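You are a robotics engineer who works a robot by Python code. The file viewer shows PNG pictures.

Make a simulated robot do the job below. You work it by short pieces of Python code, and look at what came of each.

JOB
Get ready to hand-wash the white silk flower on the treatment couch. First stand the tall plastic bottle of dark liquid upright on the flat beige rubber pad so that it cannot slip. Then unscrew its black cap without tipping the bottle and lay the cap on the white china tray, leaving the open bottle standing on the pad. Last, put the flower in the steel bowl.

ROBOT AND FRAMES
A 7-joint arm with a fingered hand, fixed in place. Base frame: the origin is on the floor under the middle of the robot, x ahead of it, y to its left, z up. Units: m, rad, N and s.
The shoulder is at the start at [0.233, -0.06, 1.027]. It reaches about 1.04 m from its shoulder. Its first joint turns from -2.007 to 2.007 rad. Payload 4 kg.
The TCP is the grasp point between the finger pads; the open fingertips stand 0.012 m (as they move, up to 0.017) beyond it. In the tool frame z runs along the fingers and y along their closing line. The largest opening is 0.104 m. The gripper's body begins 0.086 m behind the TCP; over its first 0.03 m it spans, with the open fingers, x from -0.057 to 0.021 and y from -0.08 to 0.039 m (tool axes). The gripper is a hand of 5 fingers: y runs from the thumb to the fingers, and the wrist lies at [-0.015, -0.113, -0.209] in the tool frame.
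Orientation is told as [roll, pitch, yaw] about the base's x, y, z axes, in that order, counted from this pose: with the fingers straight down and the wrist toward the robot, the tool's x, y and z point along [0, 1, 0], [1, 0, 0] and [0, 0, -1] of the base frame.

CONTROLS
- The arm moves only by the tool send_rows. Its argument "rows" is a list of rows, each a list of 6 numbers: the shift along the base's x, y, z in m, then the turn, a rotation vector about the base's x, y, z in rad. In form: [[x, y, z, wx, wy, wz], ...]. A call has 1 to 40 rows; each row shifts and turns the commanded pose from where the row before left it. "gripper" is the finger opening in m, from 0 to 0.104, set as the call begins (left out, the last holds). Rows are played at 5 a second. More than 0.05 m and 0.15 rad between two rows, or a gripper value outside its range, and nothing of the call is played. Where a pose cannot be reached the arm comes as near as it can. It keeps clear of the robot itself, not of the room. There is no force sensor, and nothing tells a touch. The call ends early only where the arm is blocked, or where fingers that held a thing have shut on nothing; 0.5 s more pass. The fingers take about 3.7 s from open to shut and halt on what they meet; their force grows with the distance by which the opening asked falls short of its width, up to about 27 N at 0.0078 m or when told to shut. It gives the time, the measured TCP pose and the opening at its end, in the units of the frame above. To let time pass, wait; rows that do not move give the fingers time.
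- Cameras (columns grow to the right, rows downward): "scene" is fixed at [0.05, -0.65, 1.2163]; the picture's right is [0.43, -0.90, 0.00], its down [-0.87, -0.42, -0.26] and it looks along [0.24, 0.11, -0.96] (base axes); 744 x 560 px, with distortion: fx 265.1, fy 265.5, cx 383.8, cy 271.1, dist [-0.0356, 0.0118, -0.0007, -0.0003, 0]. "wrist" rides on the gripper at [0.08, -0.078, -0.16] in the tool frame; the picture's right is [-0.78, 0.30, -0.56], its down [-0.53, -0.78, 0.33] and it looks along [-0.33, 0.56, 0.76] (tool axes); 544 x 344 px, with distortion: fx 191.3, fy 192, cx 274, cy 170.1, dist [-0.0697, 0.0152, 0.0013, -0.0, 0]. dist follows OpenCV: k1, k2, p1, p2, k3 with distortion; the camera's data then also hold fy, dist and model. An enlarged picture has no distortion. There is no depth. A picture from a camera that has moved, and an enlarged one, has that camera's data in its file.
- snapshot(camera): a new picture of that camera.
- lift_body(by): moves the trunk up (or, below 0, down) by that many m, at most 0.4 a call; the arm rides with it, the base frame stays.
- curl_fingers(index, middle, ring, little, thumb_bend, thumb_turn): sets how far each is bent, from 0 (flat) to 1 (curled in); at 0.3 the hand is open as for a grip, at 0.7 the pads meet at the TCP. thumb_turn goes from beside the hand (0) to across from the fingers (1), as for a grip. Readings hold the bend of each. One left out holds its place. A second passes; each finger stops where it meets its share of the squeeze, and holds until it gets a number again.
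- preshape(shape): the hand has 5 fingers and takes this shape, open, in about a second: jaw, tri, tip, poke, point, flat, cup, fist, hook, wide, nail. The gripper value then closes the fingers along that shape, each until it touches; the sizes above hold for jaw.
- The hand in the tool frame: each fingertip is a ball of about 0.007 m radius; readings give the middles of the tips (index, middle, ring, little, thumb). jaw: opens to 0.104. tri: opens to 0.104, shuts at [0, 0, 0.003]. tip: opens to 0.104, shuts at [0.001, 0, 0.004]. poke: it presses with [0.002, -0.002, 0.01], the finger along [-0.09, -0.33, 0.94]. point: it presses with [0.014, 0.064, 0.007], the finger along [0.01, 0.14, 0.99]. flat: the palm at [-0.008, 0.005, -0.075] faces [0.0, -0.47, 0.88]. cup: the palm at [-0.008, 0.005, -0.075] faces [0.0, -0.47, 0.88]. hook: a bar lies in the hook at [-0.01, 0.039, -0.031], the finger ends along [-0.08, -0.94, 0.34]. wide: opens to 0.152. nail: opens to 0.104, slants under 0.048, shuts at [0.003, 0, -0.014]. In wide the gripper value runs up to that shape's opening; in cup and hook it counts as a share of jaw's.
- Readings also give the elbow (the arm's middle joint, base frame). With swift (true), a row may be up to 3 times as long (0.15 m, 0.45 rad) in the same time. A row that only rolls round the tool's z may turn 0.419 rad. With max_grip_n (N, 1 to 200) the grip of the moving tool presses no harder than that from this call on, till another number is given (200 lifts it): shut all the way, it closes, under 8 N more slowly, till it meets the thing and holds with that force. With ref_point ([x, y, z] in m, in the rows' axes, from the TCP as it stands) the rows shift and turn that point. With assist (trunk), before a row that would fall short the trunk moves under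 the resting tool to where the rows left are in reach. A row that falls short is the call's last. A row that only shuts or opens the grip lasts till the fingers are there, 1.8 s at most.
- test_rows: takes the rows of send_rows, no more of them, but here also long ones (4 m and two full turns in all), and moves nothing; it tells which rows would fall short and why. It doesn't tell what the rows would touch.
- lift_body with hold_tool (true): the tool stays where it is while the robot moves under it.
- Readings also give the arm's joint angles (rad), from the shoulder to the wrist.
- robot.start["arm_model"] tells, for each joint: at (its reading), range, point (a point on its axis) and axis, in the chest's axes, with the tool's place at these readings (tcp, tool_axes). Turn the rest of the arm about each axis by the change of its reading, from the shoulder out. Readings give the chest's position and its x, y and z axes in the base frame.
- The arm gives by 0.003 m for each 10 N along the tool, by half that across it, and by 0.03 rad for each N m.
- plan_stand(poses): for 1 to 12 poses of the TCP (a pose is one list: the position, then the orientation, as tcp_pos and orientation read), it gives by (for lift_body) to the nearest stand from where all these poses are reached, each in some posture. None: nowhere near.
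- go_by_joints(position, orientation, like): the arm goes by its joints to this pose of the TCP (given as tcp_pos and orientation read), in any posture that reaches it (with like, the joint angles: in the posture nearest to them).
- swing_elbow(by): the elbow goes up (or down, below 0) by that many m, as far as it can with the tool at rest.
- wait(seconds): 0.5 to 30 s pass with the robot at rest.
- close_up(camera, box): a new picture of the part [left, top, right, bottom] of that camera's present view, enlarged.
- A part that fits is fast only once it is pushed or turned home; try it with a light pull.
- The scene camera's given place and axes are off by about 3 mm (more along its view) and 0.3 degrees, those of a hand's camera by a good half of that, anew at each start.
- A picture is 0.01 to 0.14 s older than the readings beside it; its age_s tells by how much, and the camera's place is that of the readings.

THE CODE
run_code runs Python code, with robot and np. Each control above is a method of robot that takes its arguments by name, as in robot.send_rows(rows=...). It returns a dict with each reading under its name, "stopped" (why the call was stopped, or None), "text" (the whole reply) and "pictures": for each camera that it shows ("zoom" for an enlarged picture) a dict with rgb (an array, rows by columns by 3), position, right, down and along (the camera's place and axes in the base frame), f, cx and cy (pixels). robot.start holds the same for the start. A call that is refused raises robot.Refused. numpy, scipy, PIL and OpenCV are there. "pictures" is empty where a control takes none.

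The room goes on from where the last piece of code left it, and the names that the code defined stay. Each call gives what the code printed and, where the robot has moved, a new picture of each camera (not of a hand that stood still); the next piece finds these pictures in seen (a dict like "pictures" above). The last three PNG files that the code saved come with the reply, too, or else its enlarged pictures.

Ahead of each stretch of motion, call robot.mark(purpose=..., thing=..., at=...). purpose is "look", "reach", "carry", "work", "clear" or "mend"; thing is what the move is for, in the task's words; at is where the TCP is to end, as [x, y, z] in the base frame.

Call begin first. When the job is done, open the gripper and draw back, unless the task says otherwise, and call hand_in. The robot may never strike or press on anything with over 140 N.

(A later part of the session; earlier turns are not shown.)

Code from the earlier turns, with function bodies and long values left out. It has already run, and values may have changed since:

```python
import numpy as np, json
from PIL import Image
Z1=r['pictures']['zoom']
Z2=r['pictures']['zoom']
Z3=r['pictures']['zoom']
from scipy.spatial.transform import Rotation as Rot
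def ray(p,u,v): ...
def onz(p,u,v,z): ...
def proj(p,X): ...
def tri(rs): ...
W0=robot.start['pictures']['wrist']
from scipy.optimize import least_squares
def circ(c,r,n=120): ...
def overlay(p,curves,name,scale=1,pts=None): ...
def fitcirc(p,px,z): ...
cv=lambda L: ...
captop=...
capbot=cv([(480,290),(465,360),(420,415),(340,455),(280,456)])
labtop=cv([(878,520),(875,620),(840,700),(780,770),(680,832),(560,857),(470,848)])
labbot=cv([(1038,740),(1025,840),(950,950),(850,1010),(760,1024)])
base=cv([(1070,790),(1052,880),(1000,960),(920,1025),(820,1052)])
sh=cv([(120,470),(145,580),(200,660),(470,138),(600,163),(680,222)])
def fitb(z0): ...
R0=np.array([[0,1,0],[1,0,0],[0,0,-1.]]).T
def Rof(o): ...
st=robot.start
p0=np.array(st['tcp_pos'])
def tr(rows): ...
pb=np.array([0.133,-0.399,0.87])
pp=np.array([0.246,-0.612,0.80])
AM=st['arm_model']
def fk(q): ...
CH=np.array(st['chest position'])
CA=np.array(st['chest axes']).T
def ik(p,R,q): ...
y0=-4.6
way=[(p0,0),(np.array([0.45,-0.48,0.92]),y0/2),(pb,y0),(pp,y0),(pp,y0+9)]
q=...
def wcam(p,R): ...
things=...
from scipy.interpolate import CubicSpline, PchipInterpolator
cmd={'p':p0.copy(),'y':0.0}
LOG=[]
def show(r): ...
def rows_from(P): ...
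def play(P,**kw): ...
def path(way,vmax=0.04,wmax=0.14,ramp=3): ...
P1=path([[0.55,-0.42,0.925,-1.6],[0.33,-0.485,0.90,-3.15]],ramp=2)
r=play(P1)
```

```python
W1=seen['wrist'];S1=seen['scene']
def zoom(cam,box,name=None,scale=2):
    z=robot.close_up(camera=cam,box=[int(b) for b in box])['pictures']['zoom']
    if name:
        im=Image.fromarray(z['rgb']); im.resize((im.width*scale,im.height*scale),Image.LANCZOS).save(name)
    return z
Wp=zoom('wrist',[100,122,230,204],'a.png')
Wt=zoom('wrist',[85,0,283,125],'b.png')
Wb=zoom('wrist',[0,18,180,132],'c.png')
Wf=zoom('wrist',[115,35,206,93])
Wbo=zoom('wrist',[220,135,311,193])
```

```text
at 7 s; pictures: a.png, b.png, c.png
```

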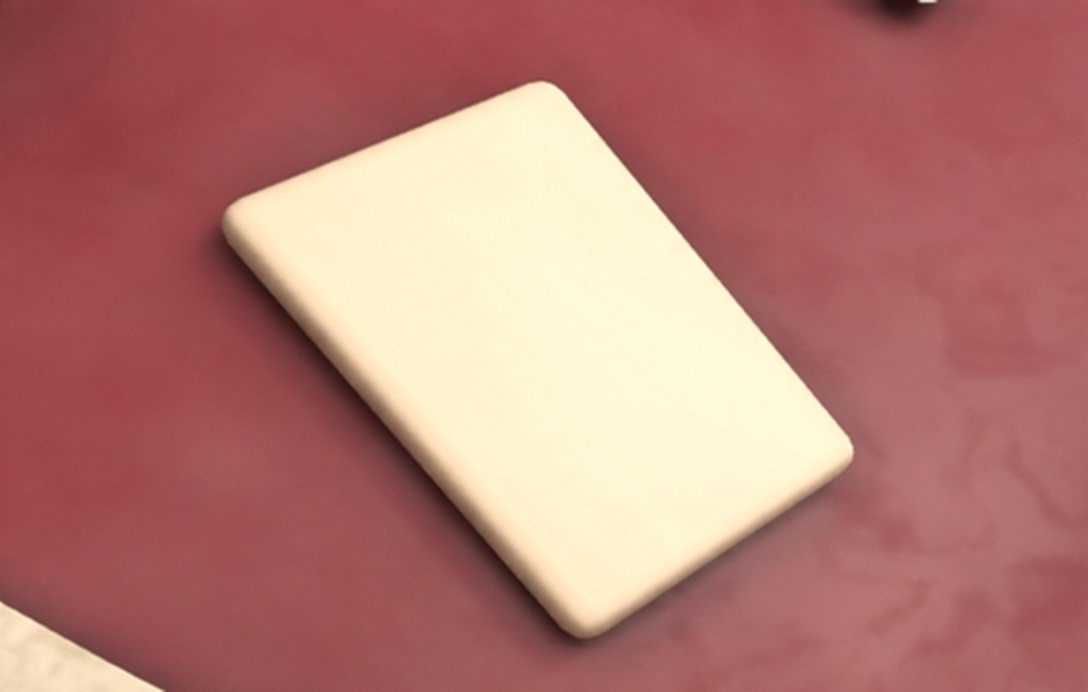

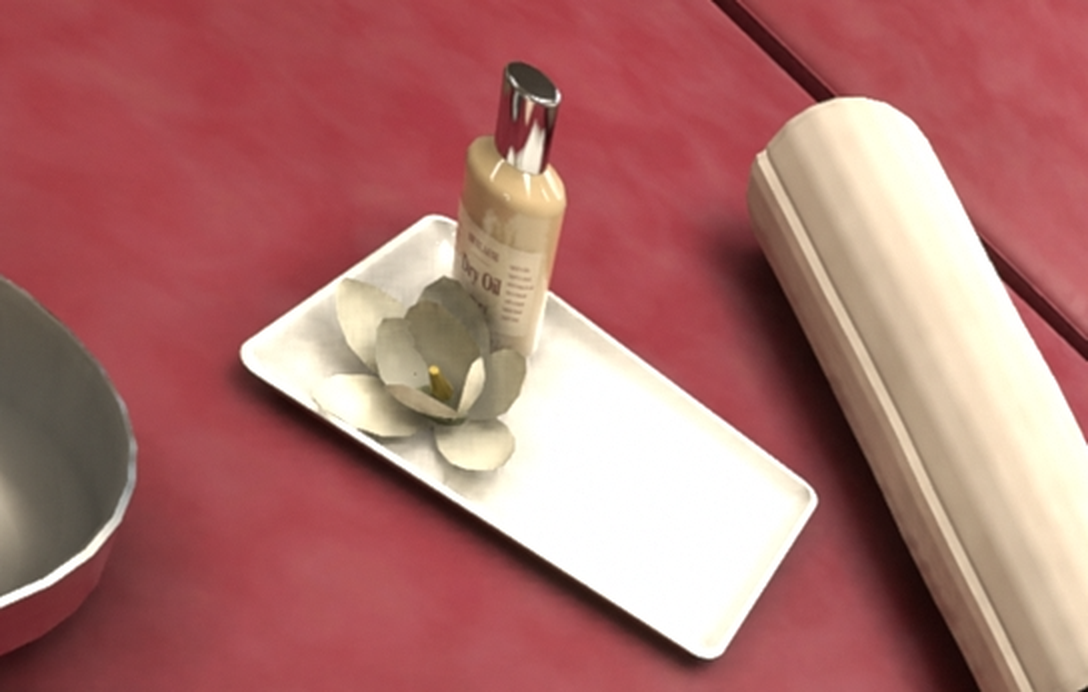

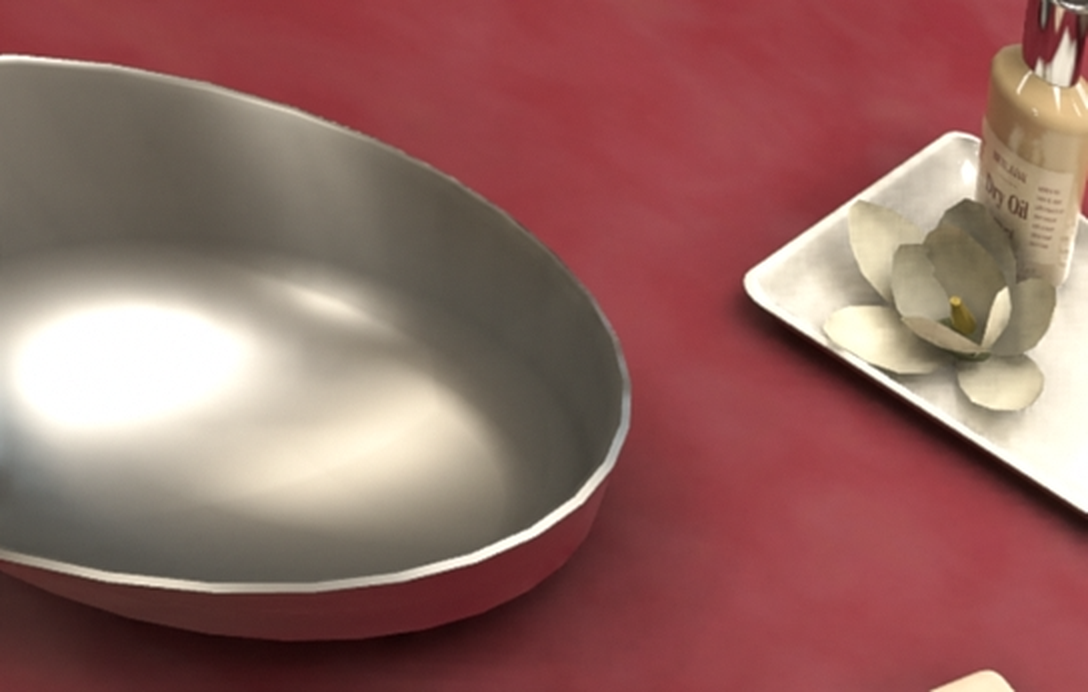

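```python
h=lambda u,v:((u-0.5)/2,(v-0.5)/2)
for n,a,b in [('pad1',(136,93),(585,630)),('pad2',(42,171),(852,450)),('pad3',(178,317),(545,82)),('pad4',(272,234),(224,213))]:
    print(n,tri([ray(Z3,*a),ray(Wp,*h(*b))]))
for n,a,b in [('tray1',(216,61),(712,655)),('tray2',(590,222),(243,353)),('tray3',(496,508),(434,217)),('tray4',(101,327),(814,497)),('oilcap',(476,470),(533,82)),('pistil',(470,264),(434,370))]:
    print(n,tri([ray(Z2,*a),ray(Wt,*h(*b))]))
Zp=zoom('scene',[345,215,469,308],'a.png')
Zf=zoom('scene',[372,340,496,433],'b.png')
cs=[]
for z0 in [0.595,0.605,0.615]:
    a,_=fitb(z0); cs.append(circ([a[0],a[1],z0],a[2]))
overlay(Wbo,cs,'c.png',2)
```

```text
pad1 (array([ 0.3041, -0.57  ,  0.6342]), [0.002281816052416827, 0.002281816052416806])
pad2 (array([ 0.2258, -0.5379,  0.6336]), [0.002994153504518489, 0.002994153504518779])
pad3 (array([ 0.1756, -0.6605,  0.6333]), [0.003226700705820079, 0.0032267007058200976])
pad4 (array([ 0.253 , -0.6927,  0.6327]), [0.0025485481993151784, 0.0025485481993149377])
tray1 (array([ 0.0746, -0.5944,  0.6369]), [0.002021368793040846, 0.002021368793040811])
tray2 (array([ 0.0865, -0.8171,  0.6372]), [0.0026726427555877797, 0.0026726427555875576])
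tray3 (array([-0.0636, -0.8274,  0.631 ]), [0.004207542360145434, 0.004207542360145353])
tray4 (array([-0.077 , -0.6023,  0.6312]), [0.0024903942305540983, 0.0024903942305540476])
oilcap (array([-0.0307, -0.7761,  0.7553]), [0.002213527953100258, 0.0022135279531003745])
pistil (array([ 0.0386, -0.7646,  0.6483]), [0.0027845223767208995, 0.002784522376721319])
at 7 s; pictures: a.png, b.png, c.png
```

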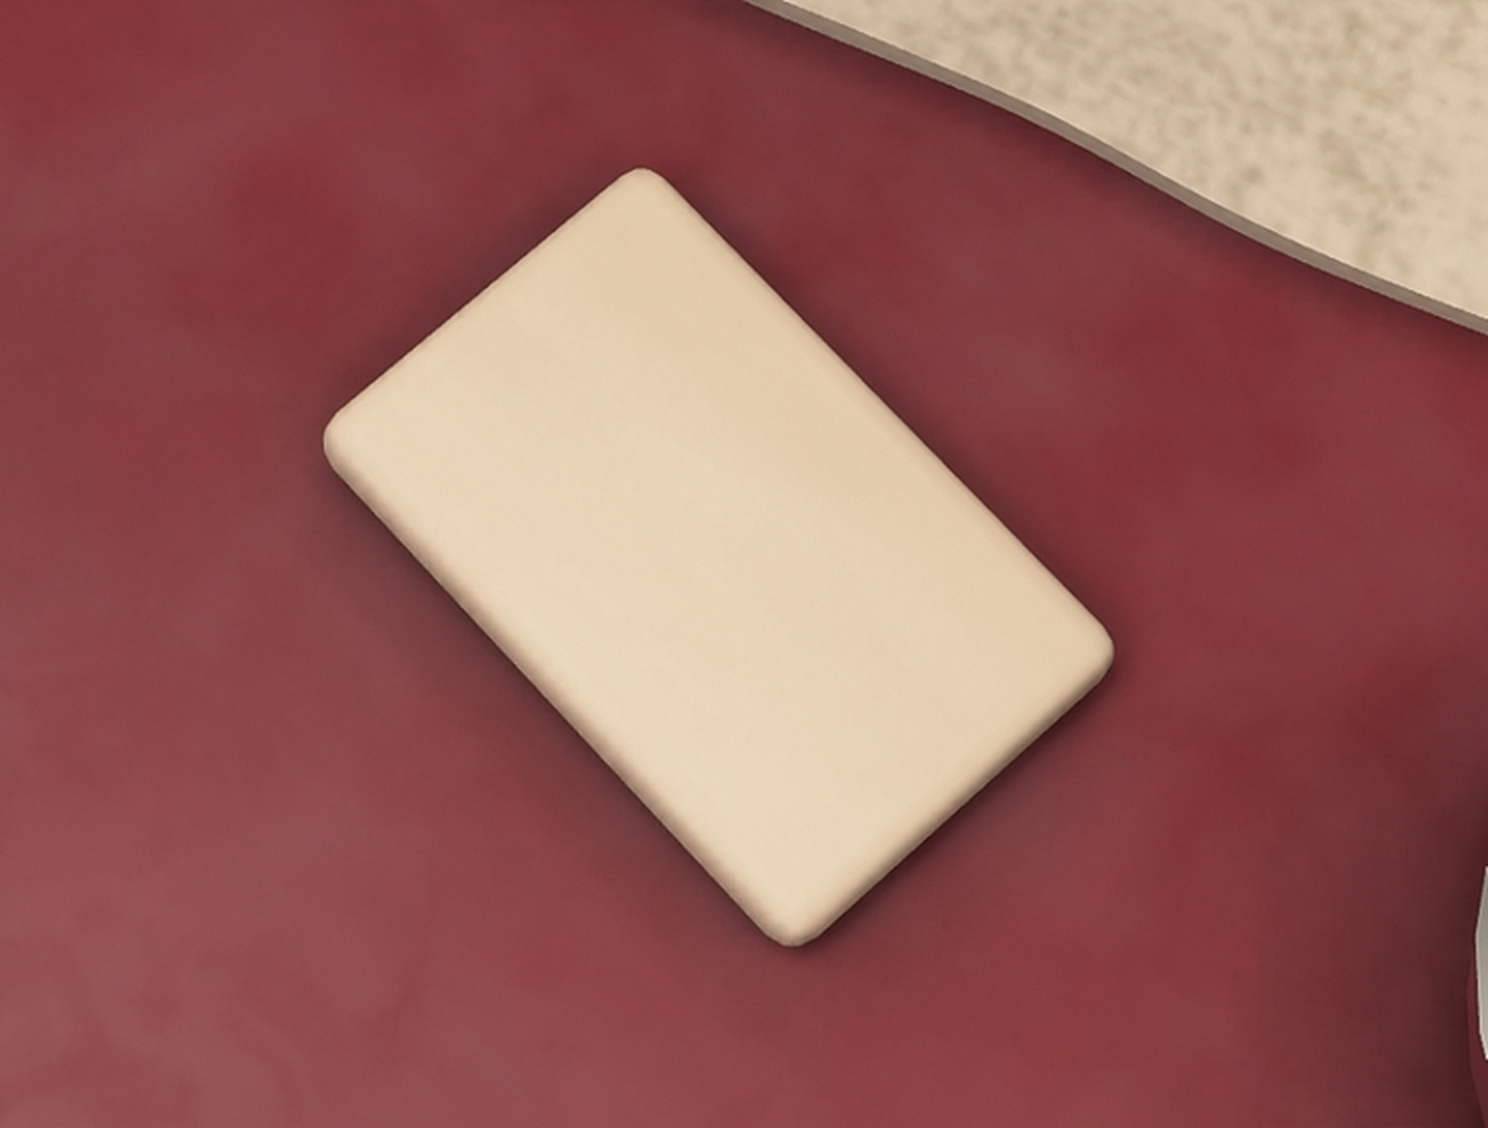

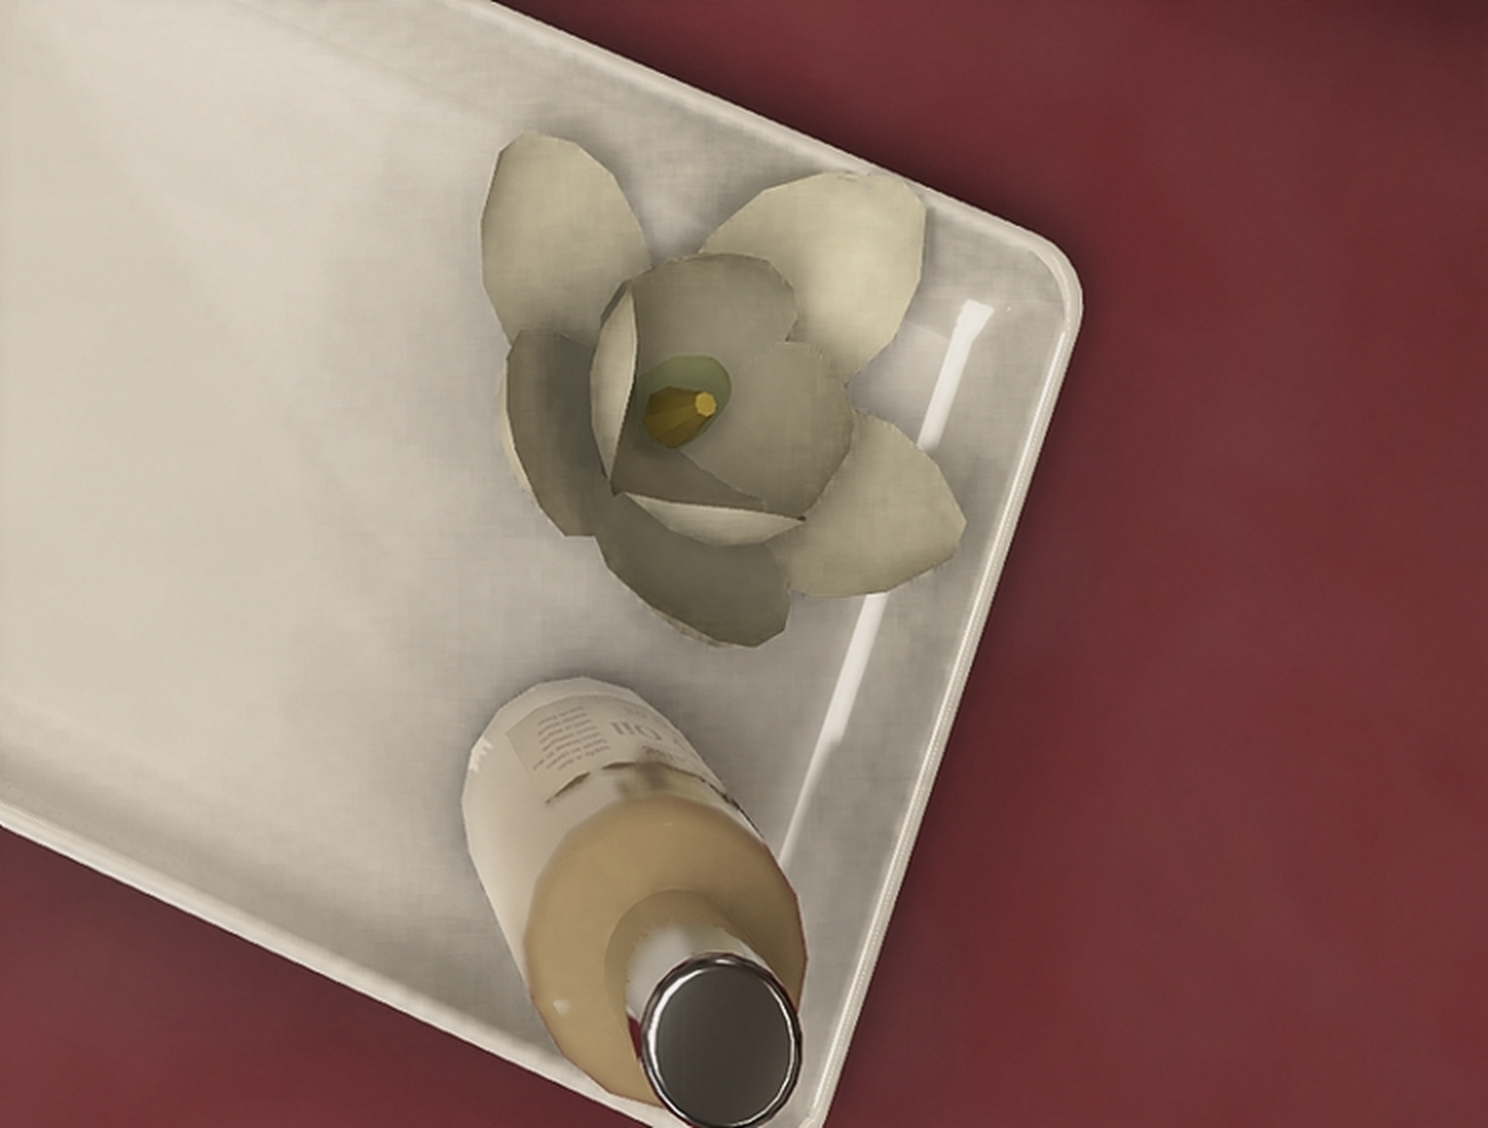

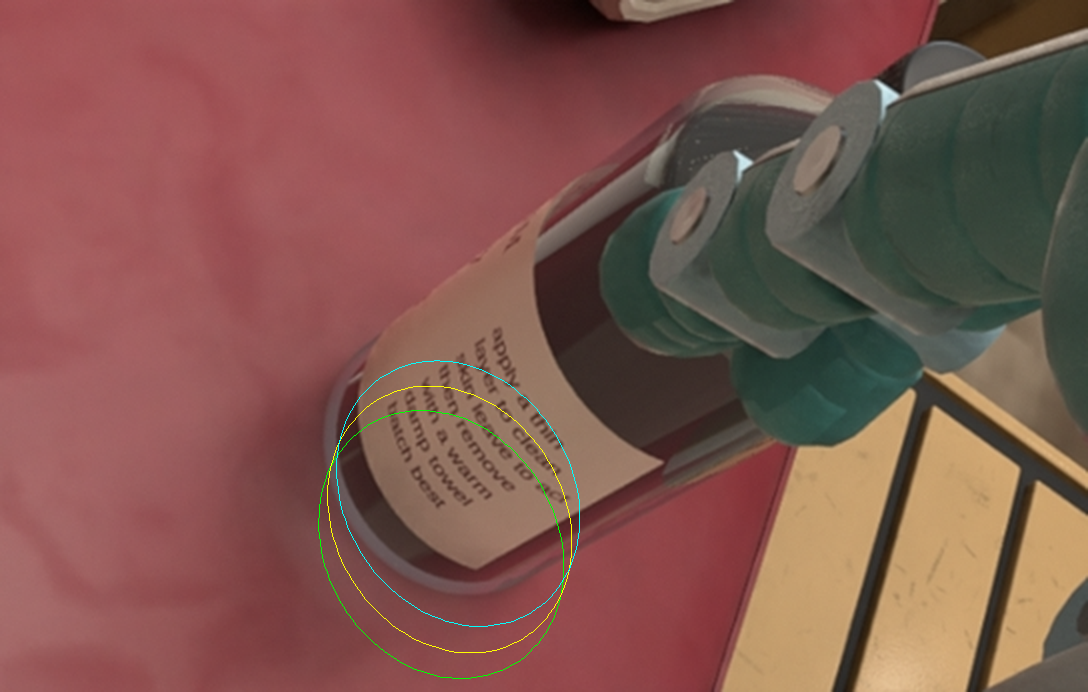

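```python
r1=LOG[-1]
def tipsw(r): return np.array(r['tcp_pos'])+np.array(r['fingertips'])@Rof(r['orientation']).T
def sph(p,c,rad):
    d=c-p['position'];d/=np.linalg.norm(d);a=np.cross(d,[0.3,0.5,0.1]);a/=np.linalg.norm(a);b=np.cross(d,a);t=np.linspace(0,2*np.pi,60)
    return c+rad*(np.outer(np.cos(t),a)+np.outer(np.sin(t),b))
Sh1=zoom('scene',[295,68,419,161])
overlay(Sh1,[sph(Sh1,c,0.007) for c in tipsw(r1)[[0,1,4]]],'a.png',2)
Wh1=zoom('wrist',[160,135,400,287])
overlay(Wh1,[sph(Wh1,c,0.007) for c in tipsw(r1)[[0,1,4]]],'b.png',2)
Image.fromarray(Wf['rgb']).resize((1088,692),Image.LANCZOS).save('c.png')
for w,r_ in [(W0,st),(W1,r1),(Wh1,r1),(Wp,r1)]:
    R=Rof(r_['orientation']); print(R.T@(w['position']-r_['tcp_pos']),R.T@w['right'],R.T@w['along'])
```

```text
[ 0.0822 -0.0765 -0.1594] [-0.7755  0.2969 -0.5572] [-0.3333  0.5571  0.7607]
[ 0.0787 -0.0776 -0.1593] [-0.7742  0.2969 -0.5591] [-0.3342  0.5584  0.7593]
[ 0.0787 -0.0776 -0.1593] [-0.7742  0.2969 -0.5591] [-0.3342  0.5584  0.7593]
[ 0.0787 -0.0776 -0.1593] [-0.7742  0.2969 -0.5591] [-0.3342  0.5584  0.7593]
at 7 s; pictures: a.png, b.png, c.png
```

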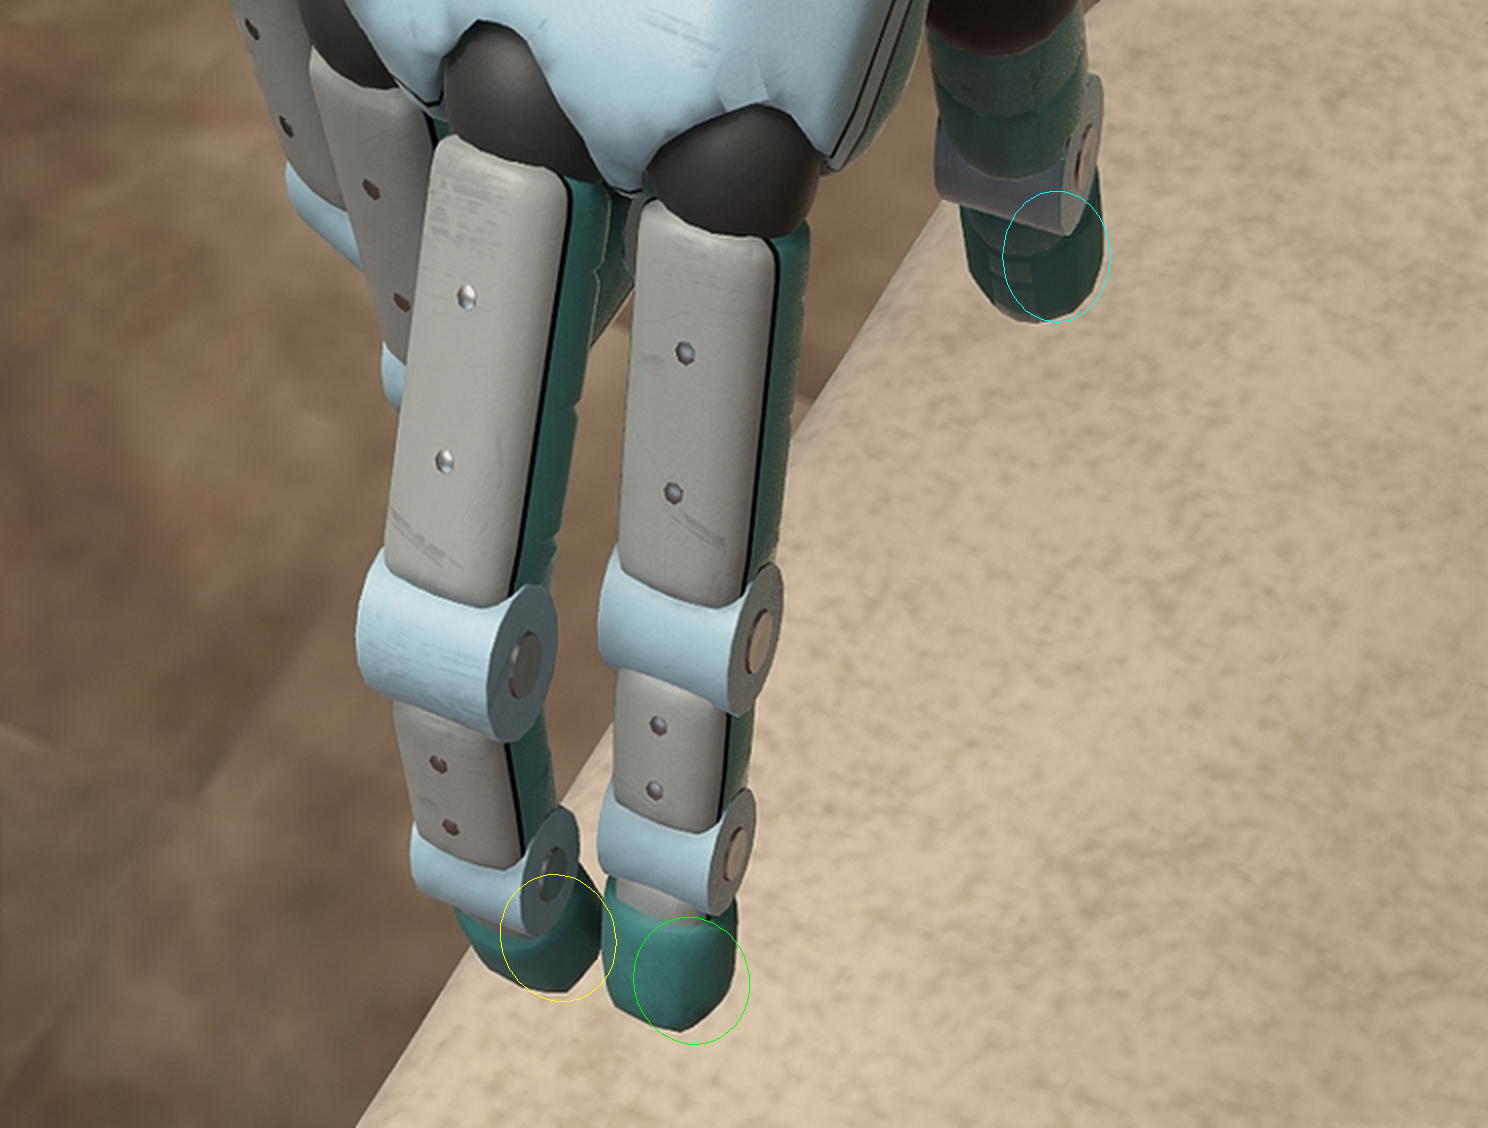

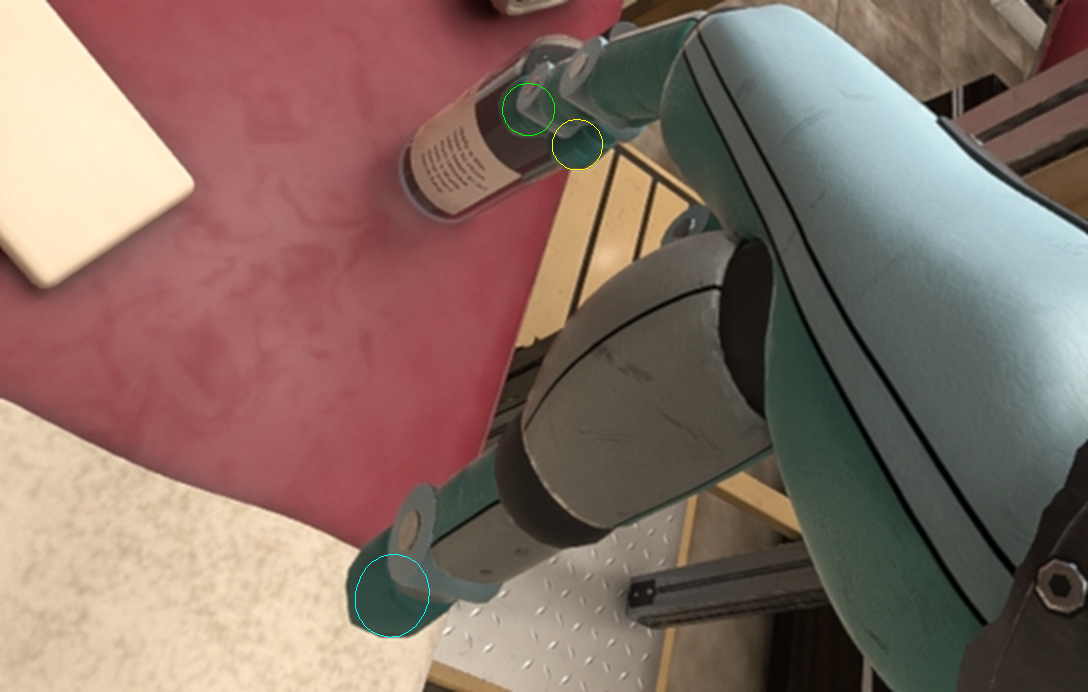

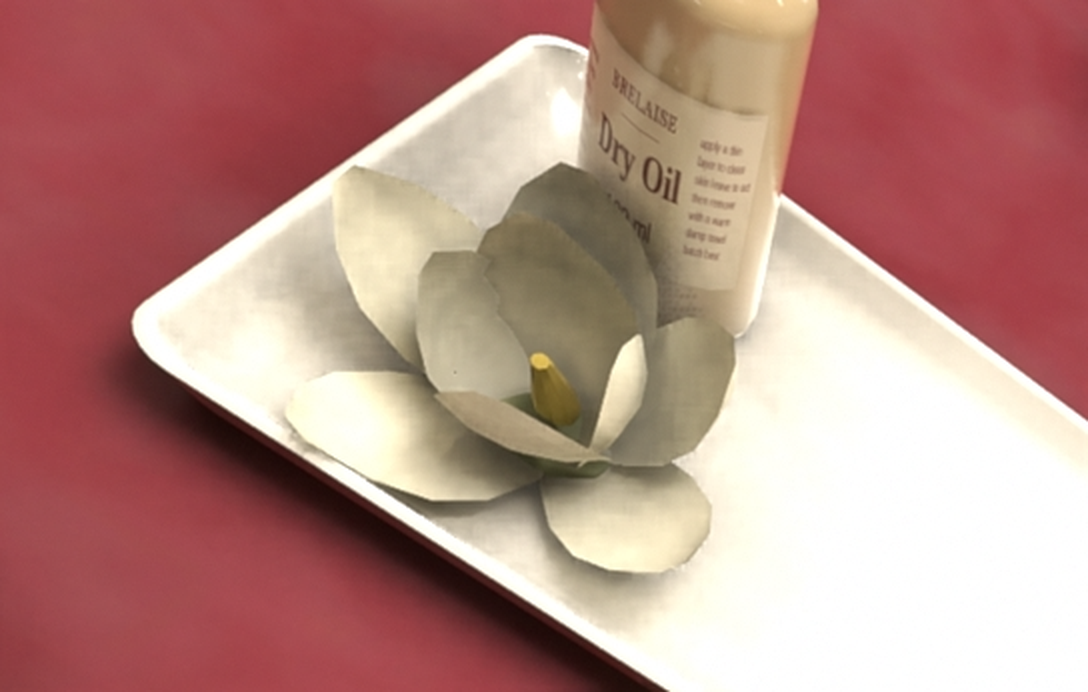

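```python
P2=path([[0.165,-0.424,0.872,-3.66],[0.131,-0.411,0.838,-3.72]],vmax=0.035,ramp=2)
print(len(P2)); t=tr(rows_from(P2)+[[0,0,-0.04,0,0,0],[0,0,0.04,0,0,0],[0.11,-0.207,0,0,0,-1.2],[0,0,-0.03,0,0,0]]+[[0,0,0,0,0,0.4]]*20); print(t)
if t.startswith('every'):
    r=play(P2,gripper=0.056); r2=r
```

```text
9
every row is in reach
fingertips at the last pose, as now bent (base frame): [[0.183, -0.622, 0.806], [0.183, -0.604, 0.805], [0.25, -0.592, 0.864], [0.251, -0.58, 0.871], [0.301, -0.62, 0.807]]
{'stopped': None, 't': 9.4, 'tcp_pos': [0.1307, -0.4087, 0.8389], 'orientation': [-0.007, 0.0, 2.566], 'finger_gap': 0.0549, 'bend': [0.48, 0.48, 0.95, 0.96, 0.49, 1.0], 'joint angles': [0.592, 1.011, -1.283, 2.309, 0.504, 0.785, 1.494], 'elbow': [0.5126, -0.2962, 1.2394], 'chest position': [0.2336, -0.0005, 1.0257]}
tips [[0.0096, 0.0343, 0.0037], [-0.0096, 0.0348, 0.0039], [-0.0251, -0.0067, -0.0551], [-0.0358, -0.0078, -0.0625], [0.0008, -0.0357, 0.003]]
cmd [ 0.131 -0.411  0.838] -3.72
at 9 s; pictures: scene, wrist
```

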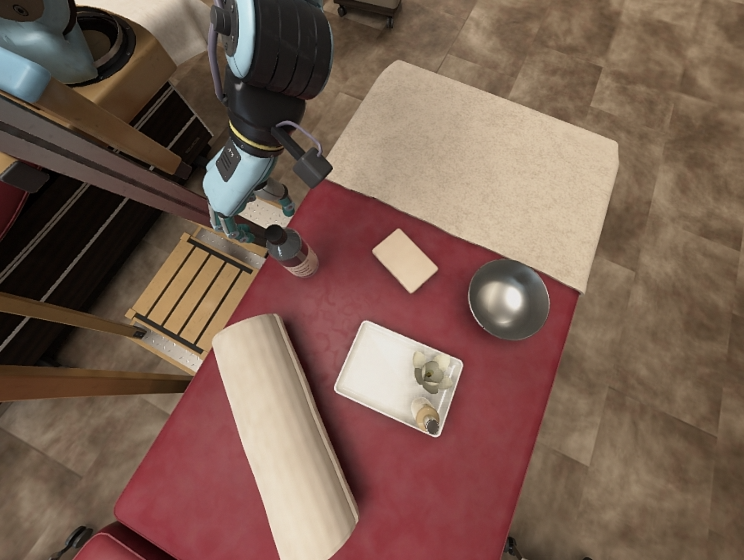

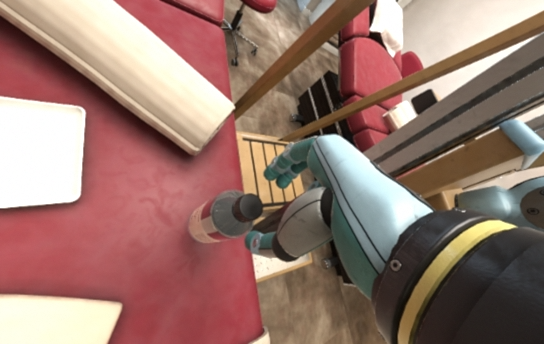

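```python
W2=seen['wrist']
Wc2=zoom('wrist',[165,160,325,261]); Sc2=zoom('scene',[205,185,329,278])
def bottle_curves(x,y,z0,r=0.033,rc=0.0156):
    return [circ([x,y,z0+dz],rr) for dz,rr in [(0.184,rc),(0.169,rc),(0.092,r),(0.0175,r),(0,r),(0.136,r)]]
overlay(Wc2,[sph(Wc2,c,0.007) for c in tipsw(r2)[[0,1,4]]],'a.png',3)
overlay(Sc2,[sph(Sc2,c,0.007) for c in tipsw(r2)[[0,1,4]]],'b.png',2)
Wt2=zoom('wrist',[0,85,400,340],'c.png',3)
for w,r_ in [(W2,r2),(Wc2,r2)]:
    R=Rof(r_['orientation']); print(R.T@(w['position']-r_['tcp_pos']),R.T@w['right'],R.T@w['along'])
for r_ in [st,r1,r2]:
    P,R,_=fk(r_['joint angles']); ca=np.array(r_['chest axes']).T; print(ca@P+r_['chest position'],Rot.from_matrix(ca@R@R0.T).as_euler('xyz'),r_['tcp_pos'],r_['orientation'])
print(robot.snapshot(camera='wrist')['text'])
```

```text
[ 0.0799 -0.0771 -0.1611] [-0.7775  0.2947 -0.5555] [-0.3336  0.5554  0.7618]
[ 0.0799 -0.0771 -0.1611] [-0.7775  0.2947 -0.5555] [-0.3336  0.5554  0.7618]
[ 0.7613 -0.2363  0.9397] [-0.0011 -0.0018  0.001 ] [0.7607, -0.2384, 0.9383] [0.001, 0.002, -0.001]
[ 0.3287 -0.4824  0.9012] [-0.0006 -0.0019  3.133 ] [0.3311, -0.4838, 0.9009] [0.001, 0.0, 3.131]
[ 0.1295 -0.4083  0.8403] [-0.0041  0.0003  2.5639] [0.1307, -0.4087, 0.8389] [-0.007, 0.0, 2.566]
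taken
at 9 s; pictures: a.png, b.png, c.png
```

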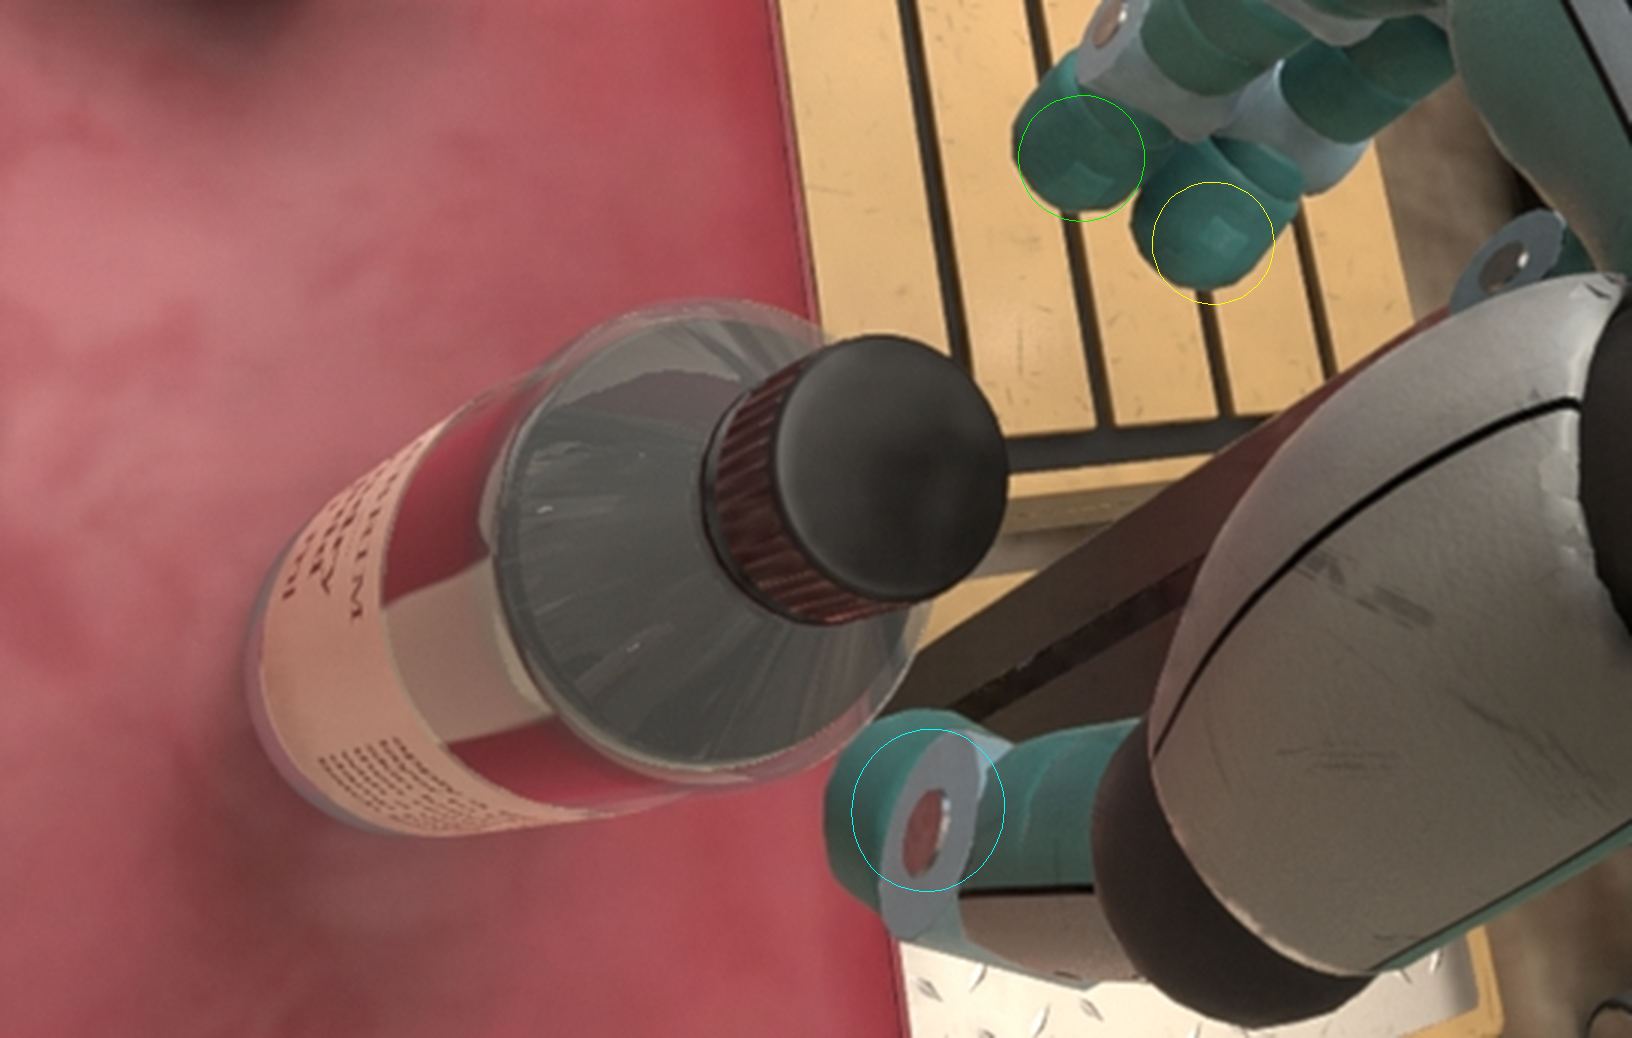

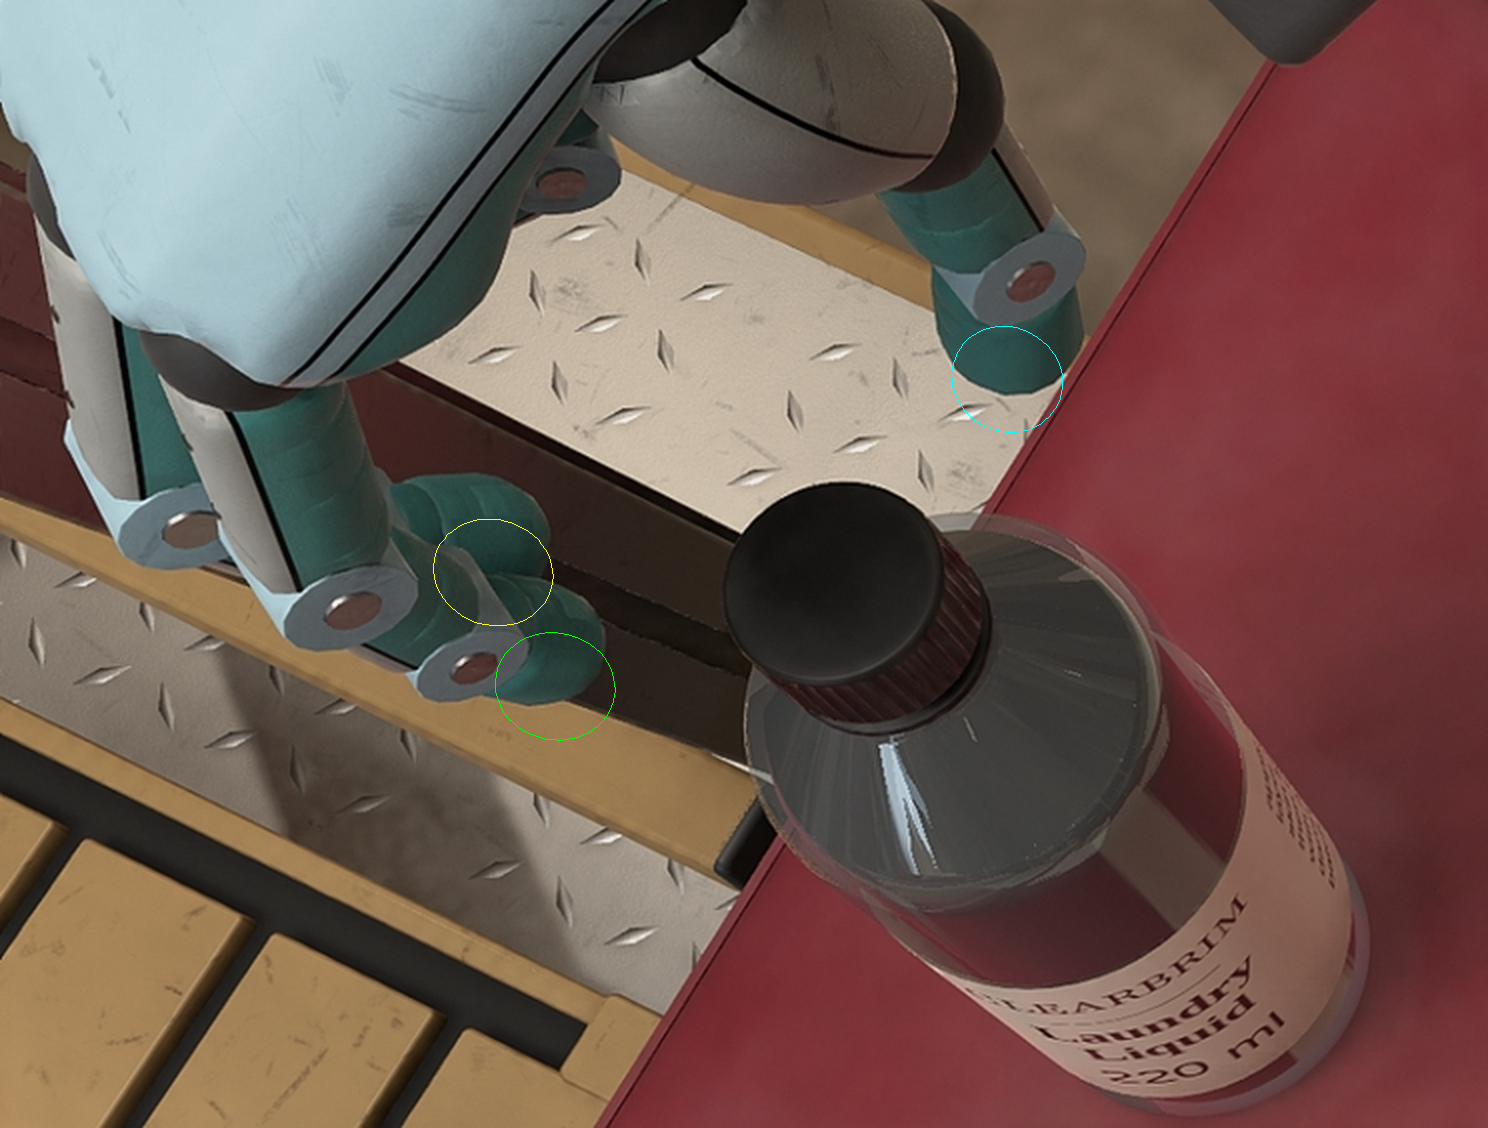

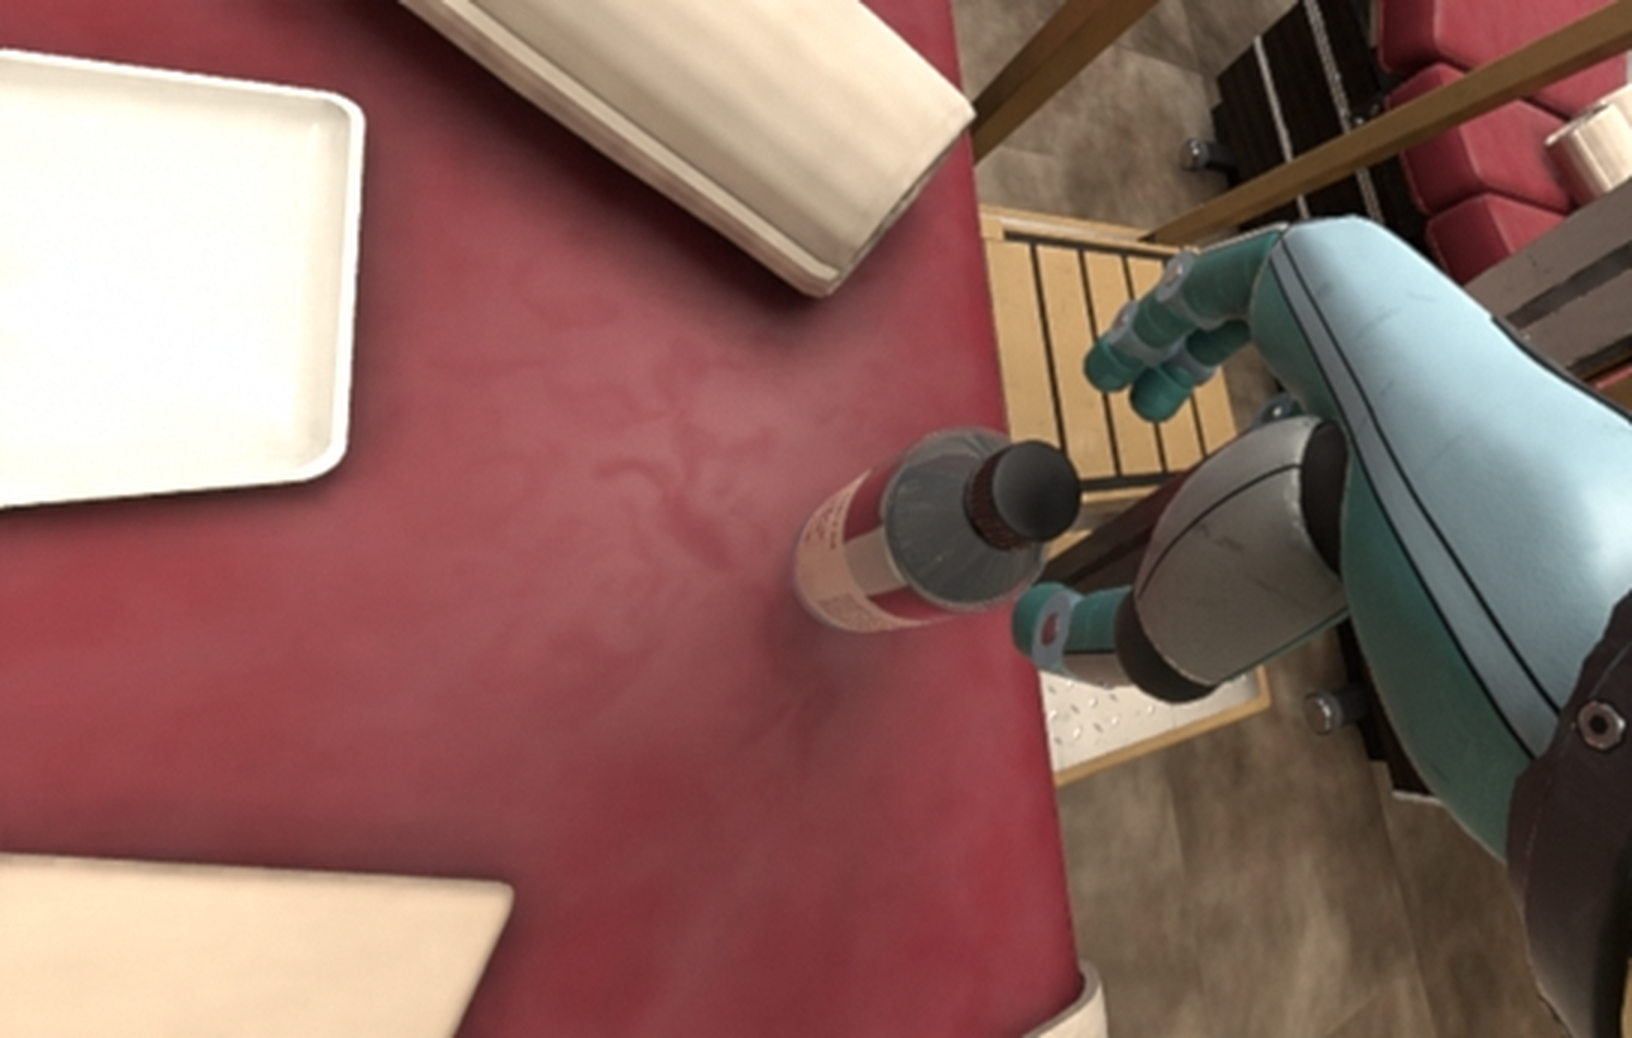

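```python
def sc(L,s): return [((u+0.5)/s-0.5,(v+0.5)/s-0.5) for u,v in L]
stops={1:r1,2:r2}
CIR=[(Z1,'s',captop,'ct'),(Z1,'s',capbot,'cb'),(Z1,'s',labtop,'lt'),(Z1,'s',labbot,'lb'),(Z1,'s',base,'b'),(Z1,'s',sh,'sh'),
(Wc2,2,sc([(770,480),(785,405),(820,355),(880,335),(945,357),(995,415),(1009,480),(990,550),(940,595),(890,603),(830,580),(785,530)],3),'ct'),
(Wc2,2,sc([(718,490),(730,425),(735,555),(780,603),(830,620)],3),'cb'),
(Wc2,2,sc([(382,600),(392,520),(420,455),(400,685),(447,748),(520,795),(580,808)],3),'lt'),
(Wc2,2,sc([(262,660),(272,590),(285,740),(340,797),(400,828)],3),'lb'),
(Wc2,2,sc([(245,670),(265,735),(320,800)],3),'b'),
(Wc2,2,sc([(700,298),(630,310),(790,312),(920,640),(880,712),(800,768),(740,785)],3),'sh'),
(Wbo,1,sc([(323,430),(335,375),(345,510),(400,570),(470,594)],2),'b'),
(Wbo,1,sc([(357,400),(370,470),(420,538),(476,569)],2),'lb'),
(Wbo,1,sc([(533,270),(548,340),(595,415),(661,464),(545,215)],2),'lt'),
(Wbo,1,sc([(750,74),(700,90),(810,85)],2),'sh'),(Wbo,1,sc([(940,41),(975,52),(912,55)],2),'ct')]
TIP=[(Sh1,'s',1,sc([(672,962),(538,922),(1034,250)],2)),(Sc2,'s',2,sc([(543,642),(490,530),(1008,335)],2)),(Wc2,2,2,sc([(1082,142),(1203,220),(922,808)],3)),(Wh1,1,1,sc([(530,107),(578,140),(392,590)],2))]
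t3=lambda u,v:sc([(u,v)],3)[0]
PTS={'pad1':[(Z3,'s',(136,93)),(Wp,1,h(585,628))],'pad2':[(Z3,'s',(42,171)),(Wp,1,h(852,450)),(Wt2,2,t3(511,886))],'pad3':[(Z3,'s',(178,317)),(Wp,1,h(545,82))],'pad4':[(Z3,'s',(272,234)),(Wp,1,h(224,213))],
'tray1':[(Z2,'s',(214,60)),(Wt,1,h(712,655)),(Wt2,2,t3(336,468))],'tray2':[(Z2,'s',(591,221)),(Wt,1,h(241,353))],'tray3':[(Z2,'s',(498,510)),(Wt,1,h(434,215))],'tray4':[(Z2,'s',(100,327)),(Wt,1,h(816,497)),(Wt2,2,t3(356,101))],
'oilcap':[(Z2,'s',(476,470)),(Wt,1,h(533,82))],'pistil':[(Zf,'s',h(706,404)),(Wf,1,h(540,360))]}
def adj(p,dp,dr):
    q=dict(p);R=Rot.from_rotvec(dr).as_matrix();q['position']=p['position']+dp
    for k in ['right','down','along']:q[k]=R@p[k]
    return q
def camfix(p,k,x):
    if k=='s': return adj(p,x[0:3],x[3:6])
    R=np.array([p['right'],p['down'],p['along']]).T
    n=x[12+6*(k-1):18+6*(k-1)] if k else np.zeros(6)
    return adj(p,R@x[6:9]+n[:3],R@x[9:12]+n[3:])
MP=np.array([0.0802,-0.0776,-0.160]); MR=np.array([[-0.776,0.2965,-0.5567],[-0.5354,-0.7758,0.3338],[-0.3335,0.557,0.7606]]).T
MR=Rot.from_matrix(MR).as_matrix()
WS={1:W1,2:W2}
def toolpose(k,x):
    n=x[12+6*(k-1):18+6*(k-1)]; w=adj(WS[k],n[:3],n[3:]); R=np.array([w['right'],w['down'],w['along']]).T@MR.T
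    return w['position']-R@MP,R
def solve():
    ns=len(stops); nb=12+6*ns; names=list(PTS)
    def res(x):
        o=list(x[0:3]/0.003)+list(x[3:6]/0.004)+list(x[6:9]/0.0015)+list(x[9:12]/0.0025)
        for k in stops:
            n=x[12+6*(k-1):18+6*(k-1)]; o+=list(n[:3]/0.001)+list(n[3:]/0.0015)
            P,R=toolpose(k,x); o+=list((P-stops[k]['tcp_pos'])/0.001)+list(Rot.from_matrix(R@Rof(stops[k]['orientation']).T).as_rotvec()/0.002)
        bx,by,r,rc,zc,zcb,zl1,zl2,zs,zb=x[nb:nb+10]
        D={'ct':(zc,rc),'cb':(zcb,rc),'lt':(zl1,r),'lb':(zl2,r),'b':(zb,r),'sh':(zs,r)}
        for p,k,px,n in CIR:
            c=camfix(p,k,x); z,rr=D[n]; o+=[(np.linalg.norm(onz(c,u,v,z)[:2]-[bx,by])-rr)/0.0005 for u,v in px]
        for p,k,s,px in TIP:
            c=camfix(p,k,x);P,R=toolpose(s,x);T=P+np.array(stops[s]['fingertips'])[[0,1,4]]@R.T
            dep=(T-c['position'])@c['along']; o+=list(((proj(c,T)-px)*dep[:,None]/c['f']/0.0013).ravel())
        for i,n in enumerate(names):
            X=x[nb+10+3*i:nb+13+3*i]
            for p,k,px in PTS[n]:
                c=camfix(p,k,x);dep=(X-c['position'])@c['along']; o+=list((proj(c,X)[0]-px)*dep/c['f']/(0.001 if n[:3] in('pad','tra') else 0.0005))
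        return np.array(o)
    x0=np.r_[np.zeros(nb),[0.131,-0.411,0.033,0.0156,0.809,0.794,0.717,0.642,0.761,0.627],np.concatenate([tri([ray(p,*px) for p,k,px in PTS[n]])[0] for n in names])]
    s=least_squares(res,x0,x_scale=0.001,loss='soft_l1'); x=s.x; sd=np.sqrt(np.diag(np.linalg.inv(s.jac.T@s.jac)))
    print('rms',np.sqrt(np.mean(s.fun**2)),np.abs(s.fun).max()); print('scene',x[:6],'wrist',x[6:12]); print('bottle',x[nb:nb+10],'\n sd',sd[nb:nb+10])
    for k in stops: P,R=toolpose(k,x);print(k,P,Rot.from_matrix(R@R0.T).as_euler('xyz'))
    for i,n in enumerate(names): print(n,x[nb+10+3*i:nb+13+3*i])
    return x
X=solve()
```

```text
rms 0.601832575895119 2.022348511341282
scene [-0.0033 -0.001   0.0019 -0.0071  0.0012 -0.    ] wrist [ 0.0011  0.0012 -0.0008 -0.0025  0.0013 -0.0029]
bottle [ 0.1272 -0.4082  0.0335  0.0157  0.8038  0.7887  0.7098  0.6328  0.7546  0.6164] 
 sd [0.001  0.001  0.0003 0.0001 0.0013 0.0014 0.0017 0.002  0.0017 0.0021]
1 [ 0.3304 -0.4827  0.8999] [-0.0006 -0.001   3.1322]
2 [ 0.1316 -0.4086  0.84  ] [-0.0065  0.0013  2.5642]
pad1 [ 0.3036 -0.5712  0.6257]
pad2 [ 0.2239 -0.5382  0.624 ]
pad3 [ 0.1731 -0.6633  0.6244]
pad4 [ 0.2518 -0.6962  0.6234]
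tray1 [ 0.0707 -0.5947  0.6278]
tray2 [ 0.083  -0.8233  0.6282]
tray3 [-0.071  -0.8347  0.6225]
tray4 [-0.0842 -0.6034  0.6238]
oilcap [-0.0369 -0.7806  0.7489]
pistil [ 0.0339 -0.7694  0.6402]
at 9 s; pictures: none, as the robot has not moved
```

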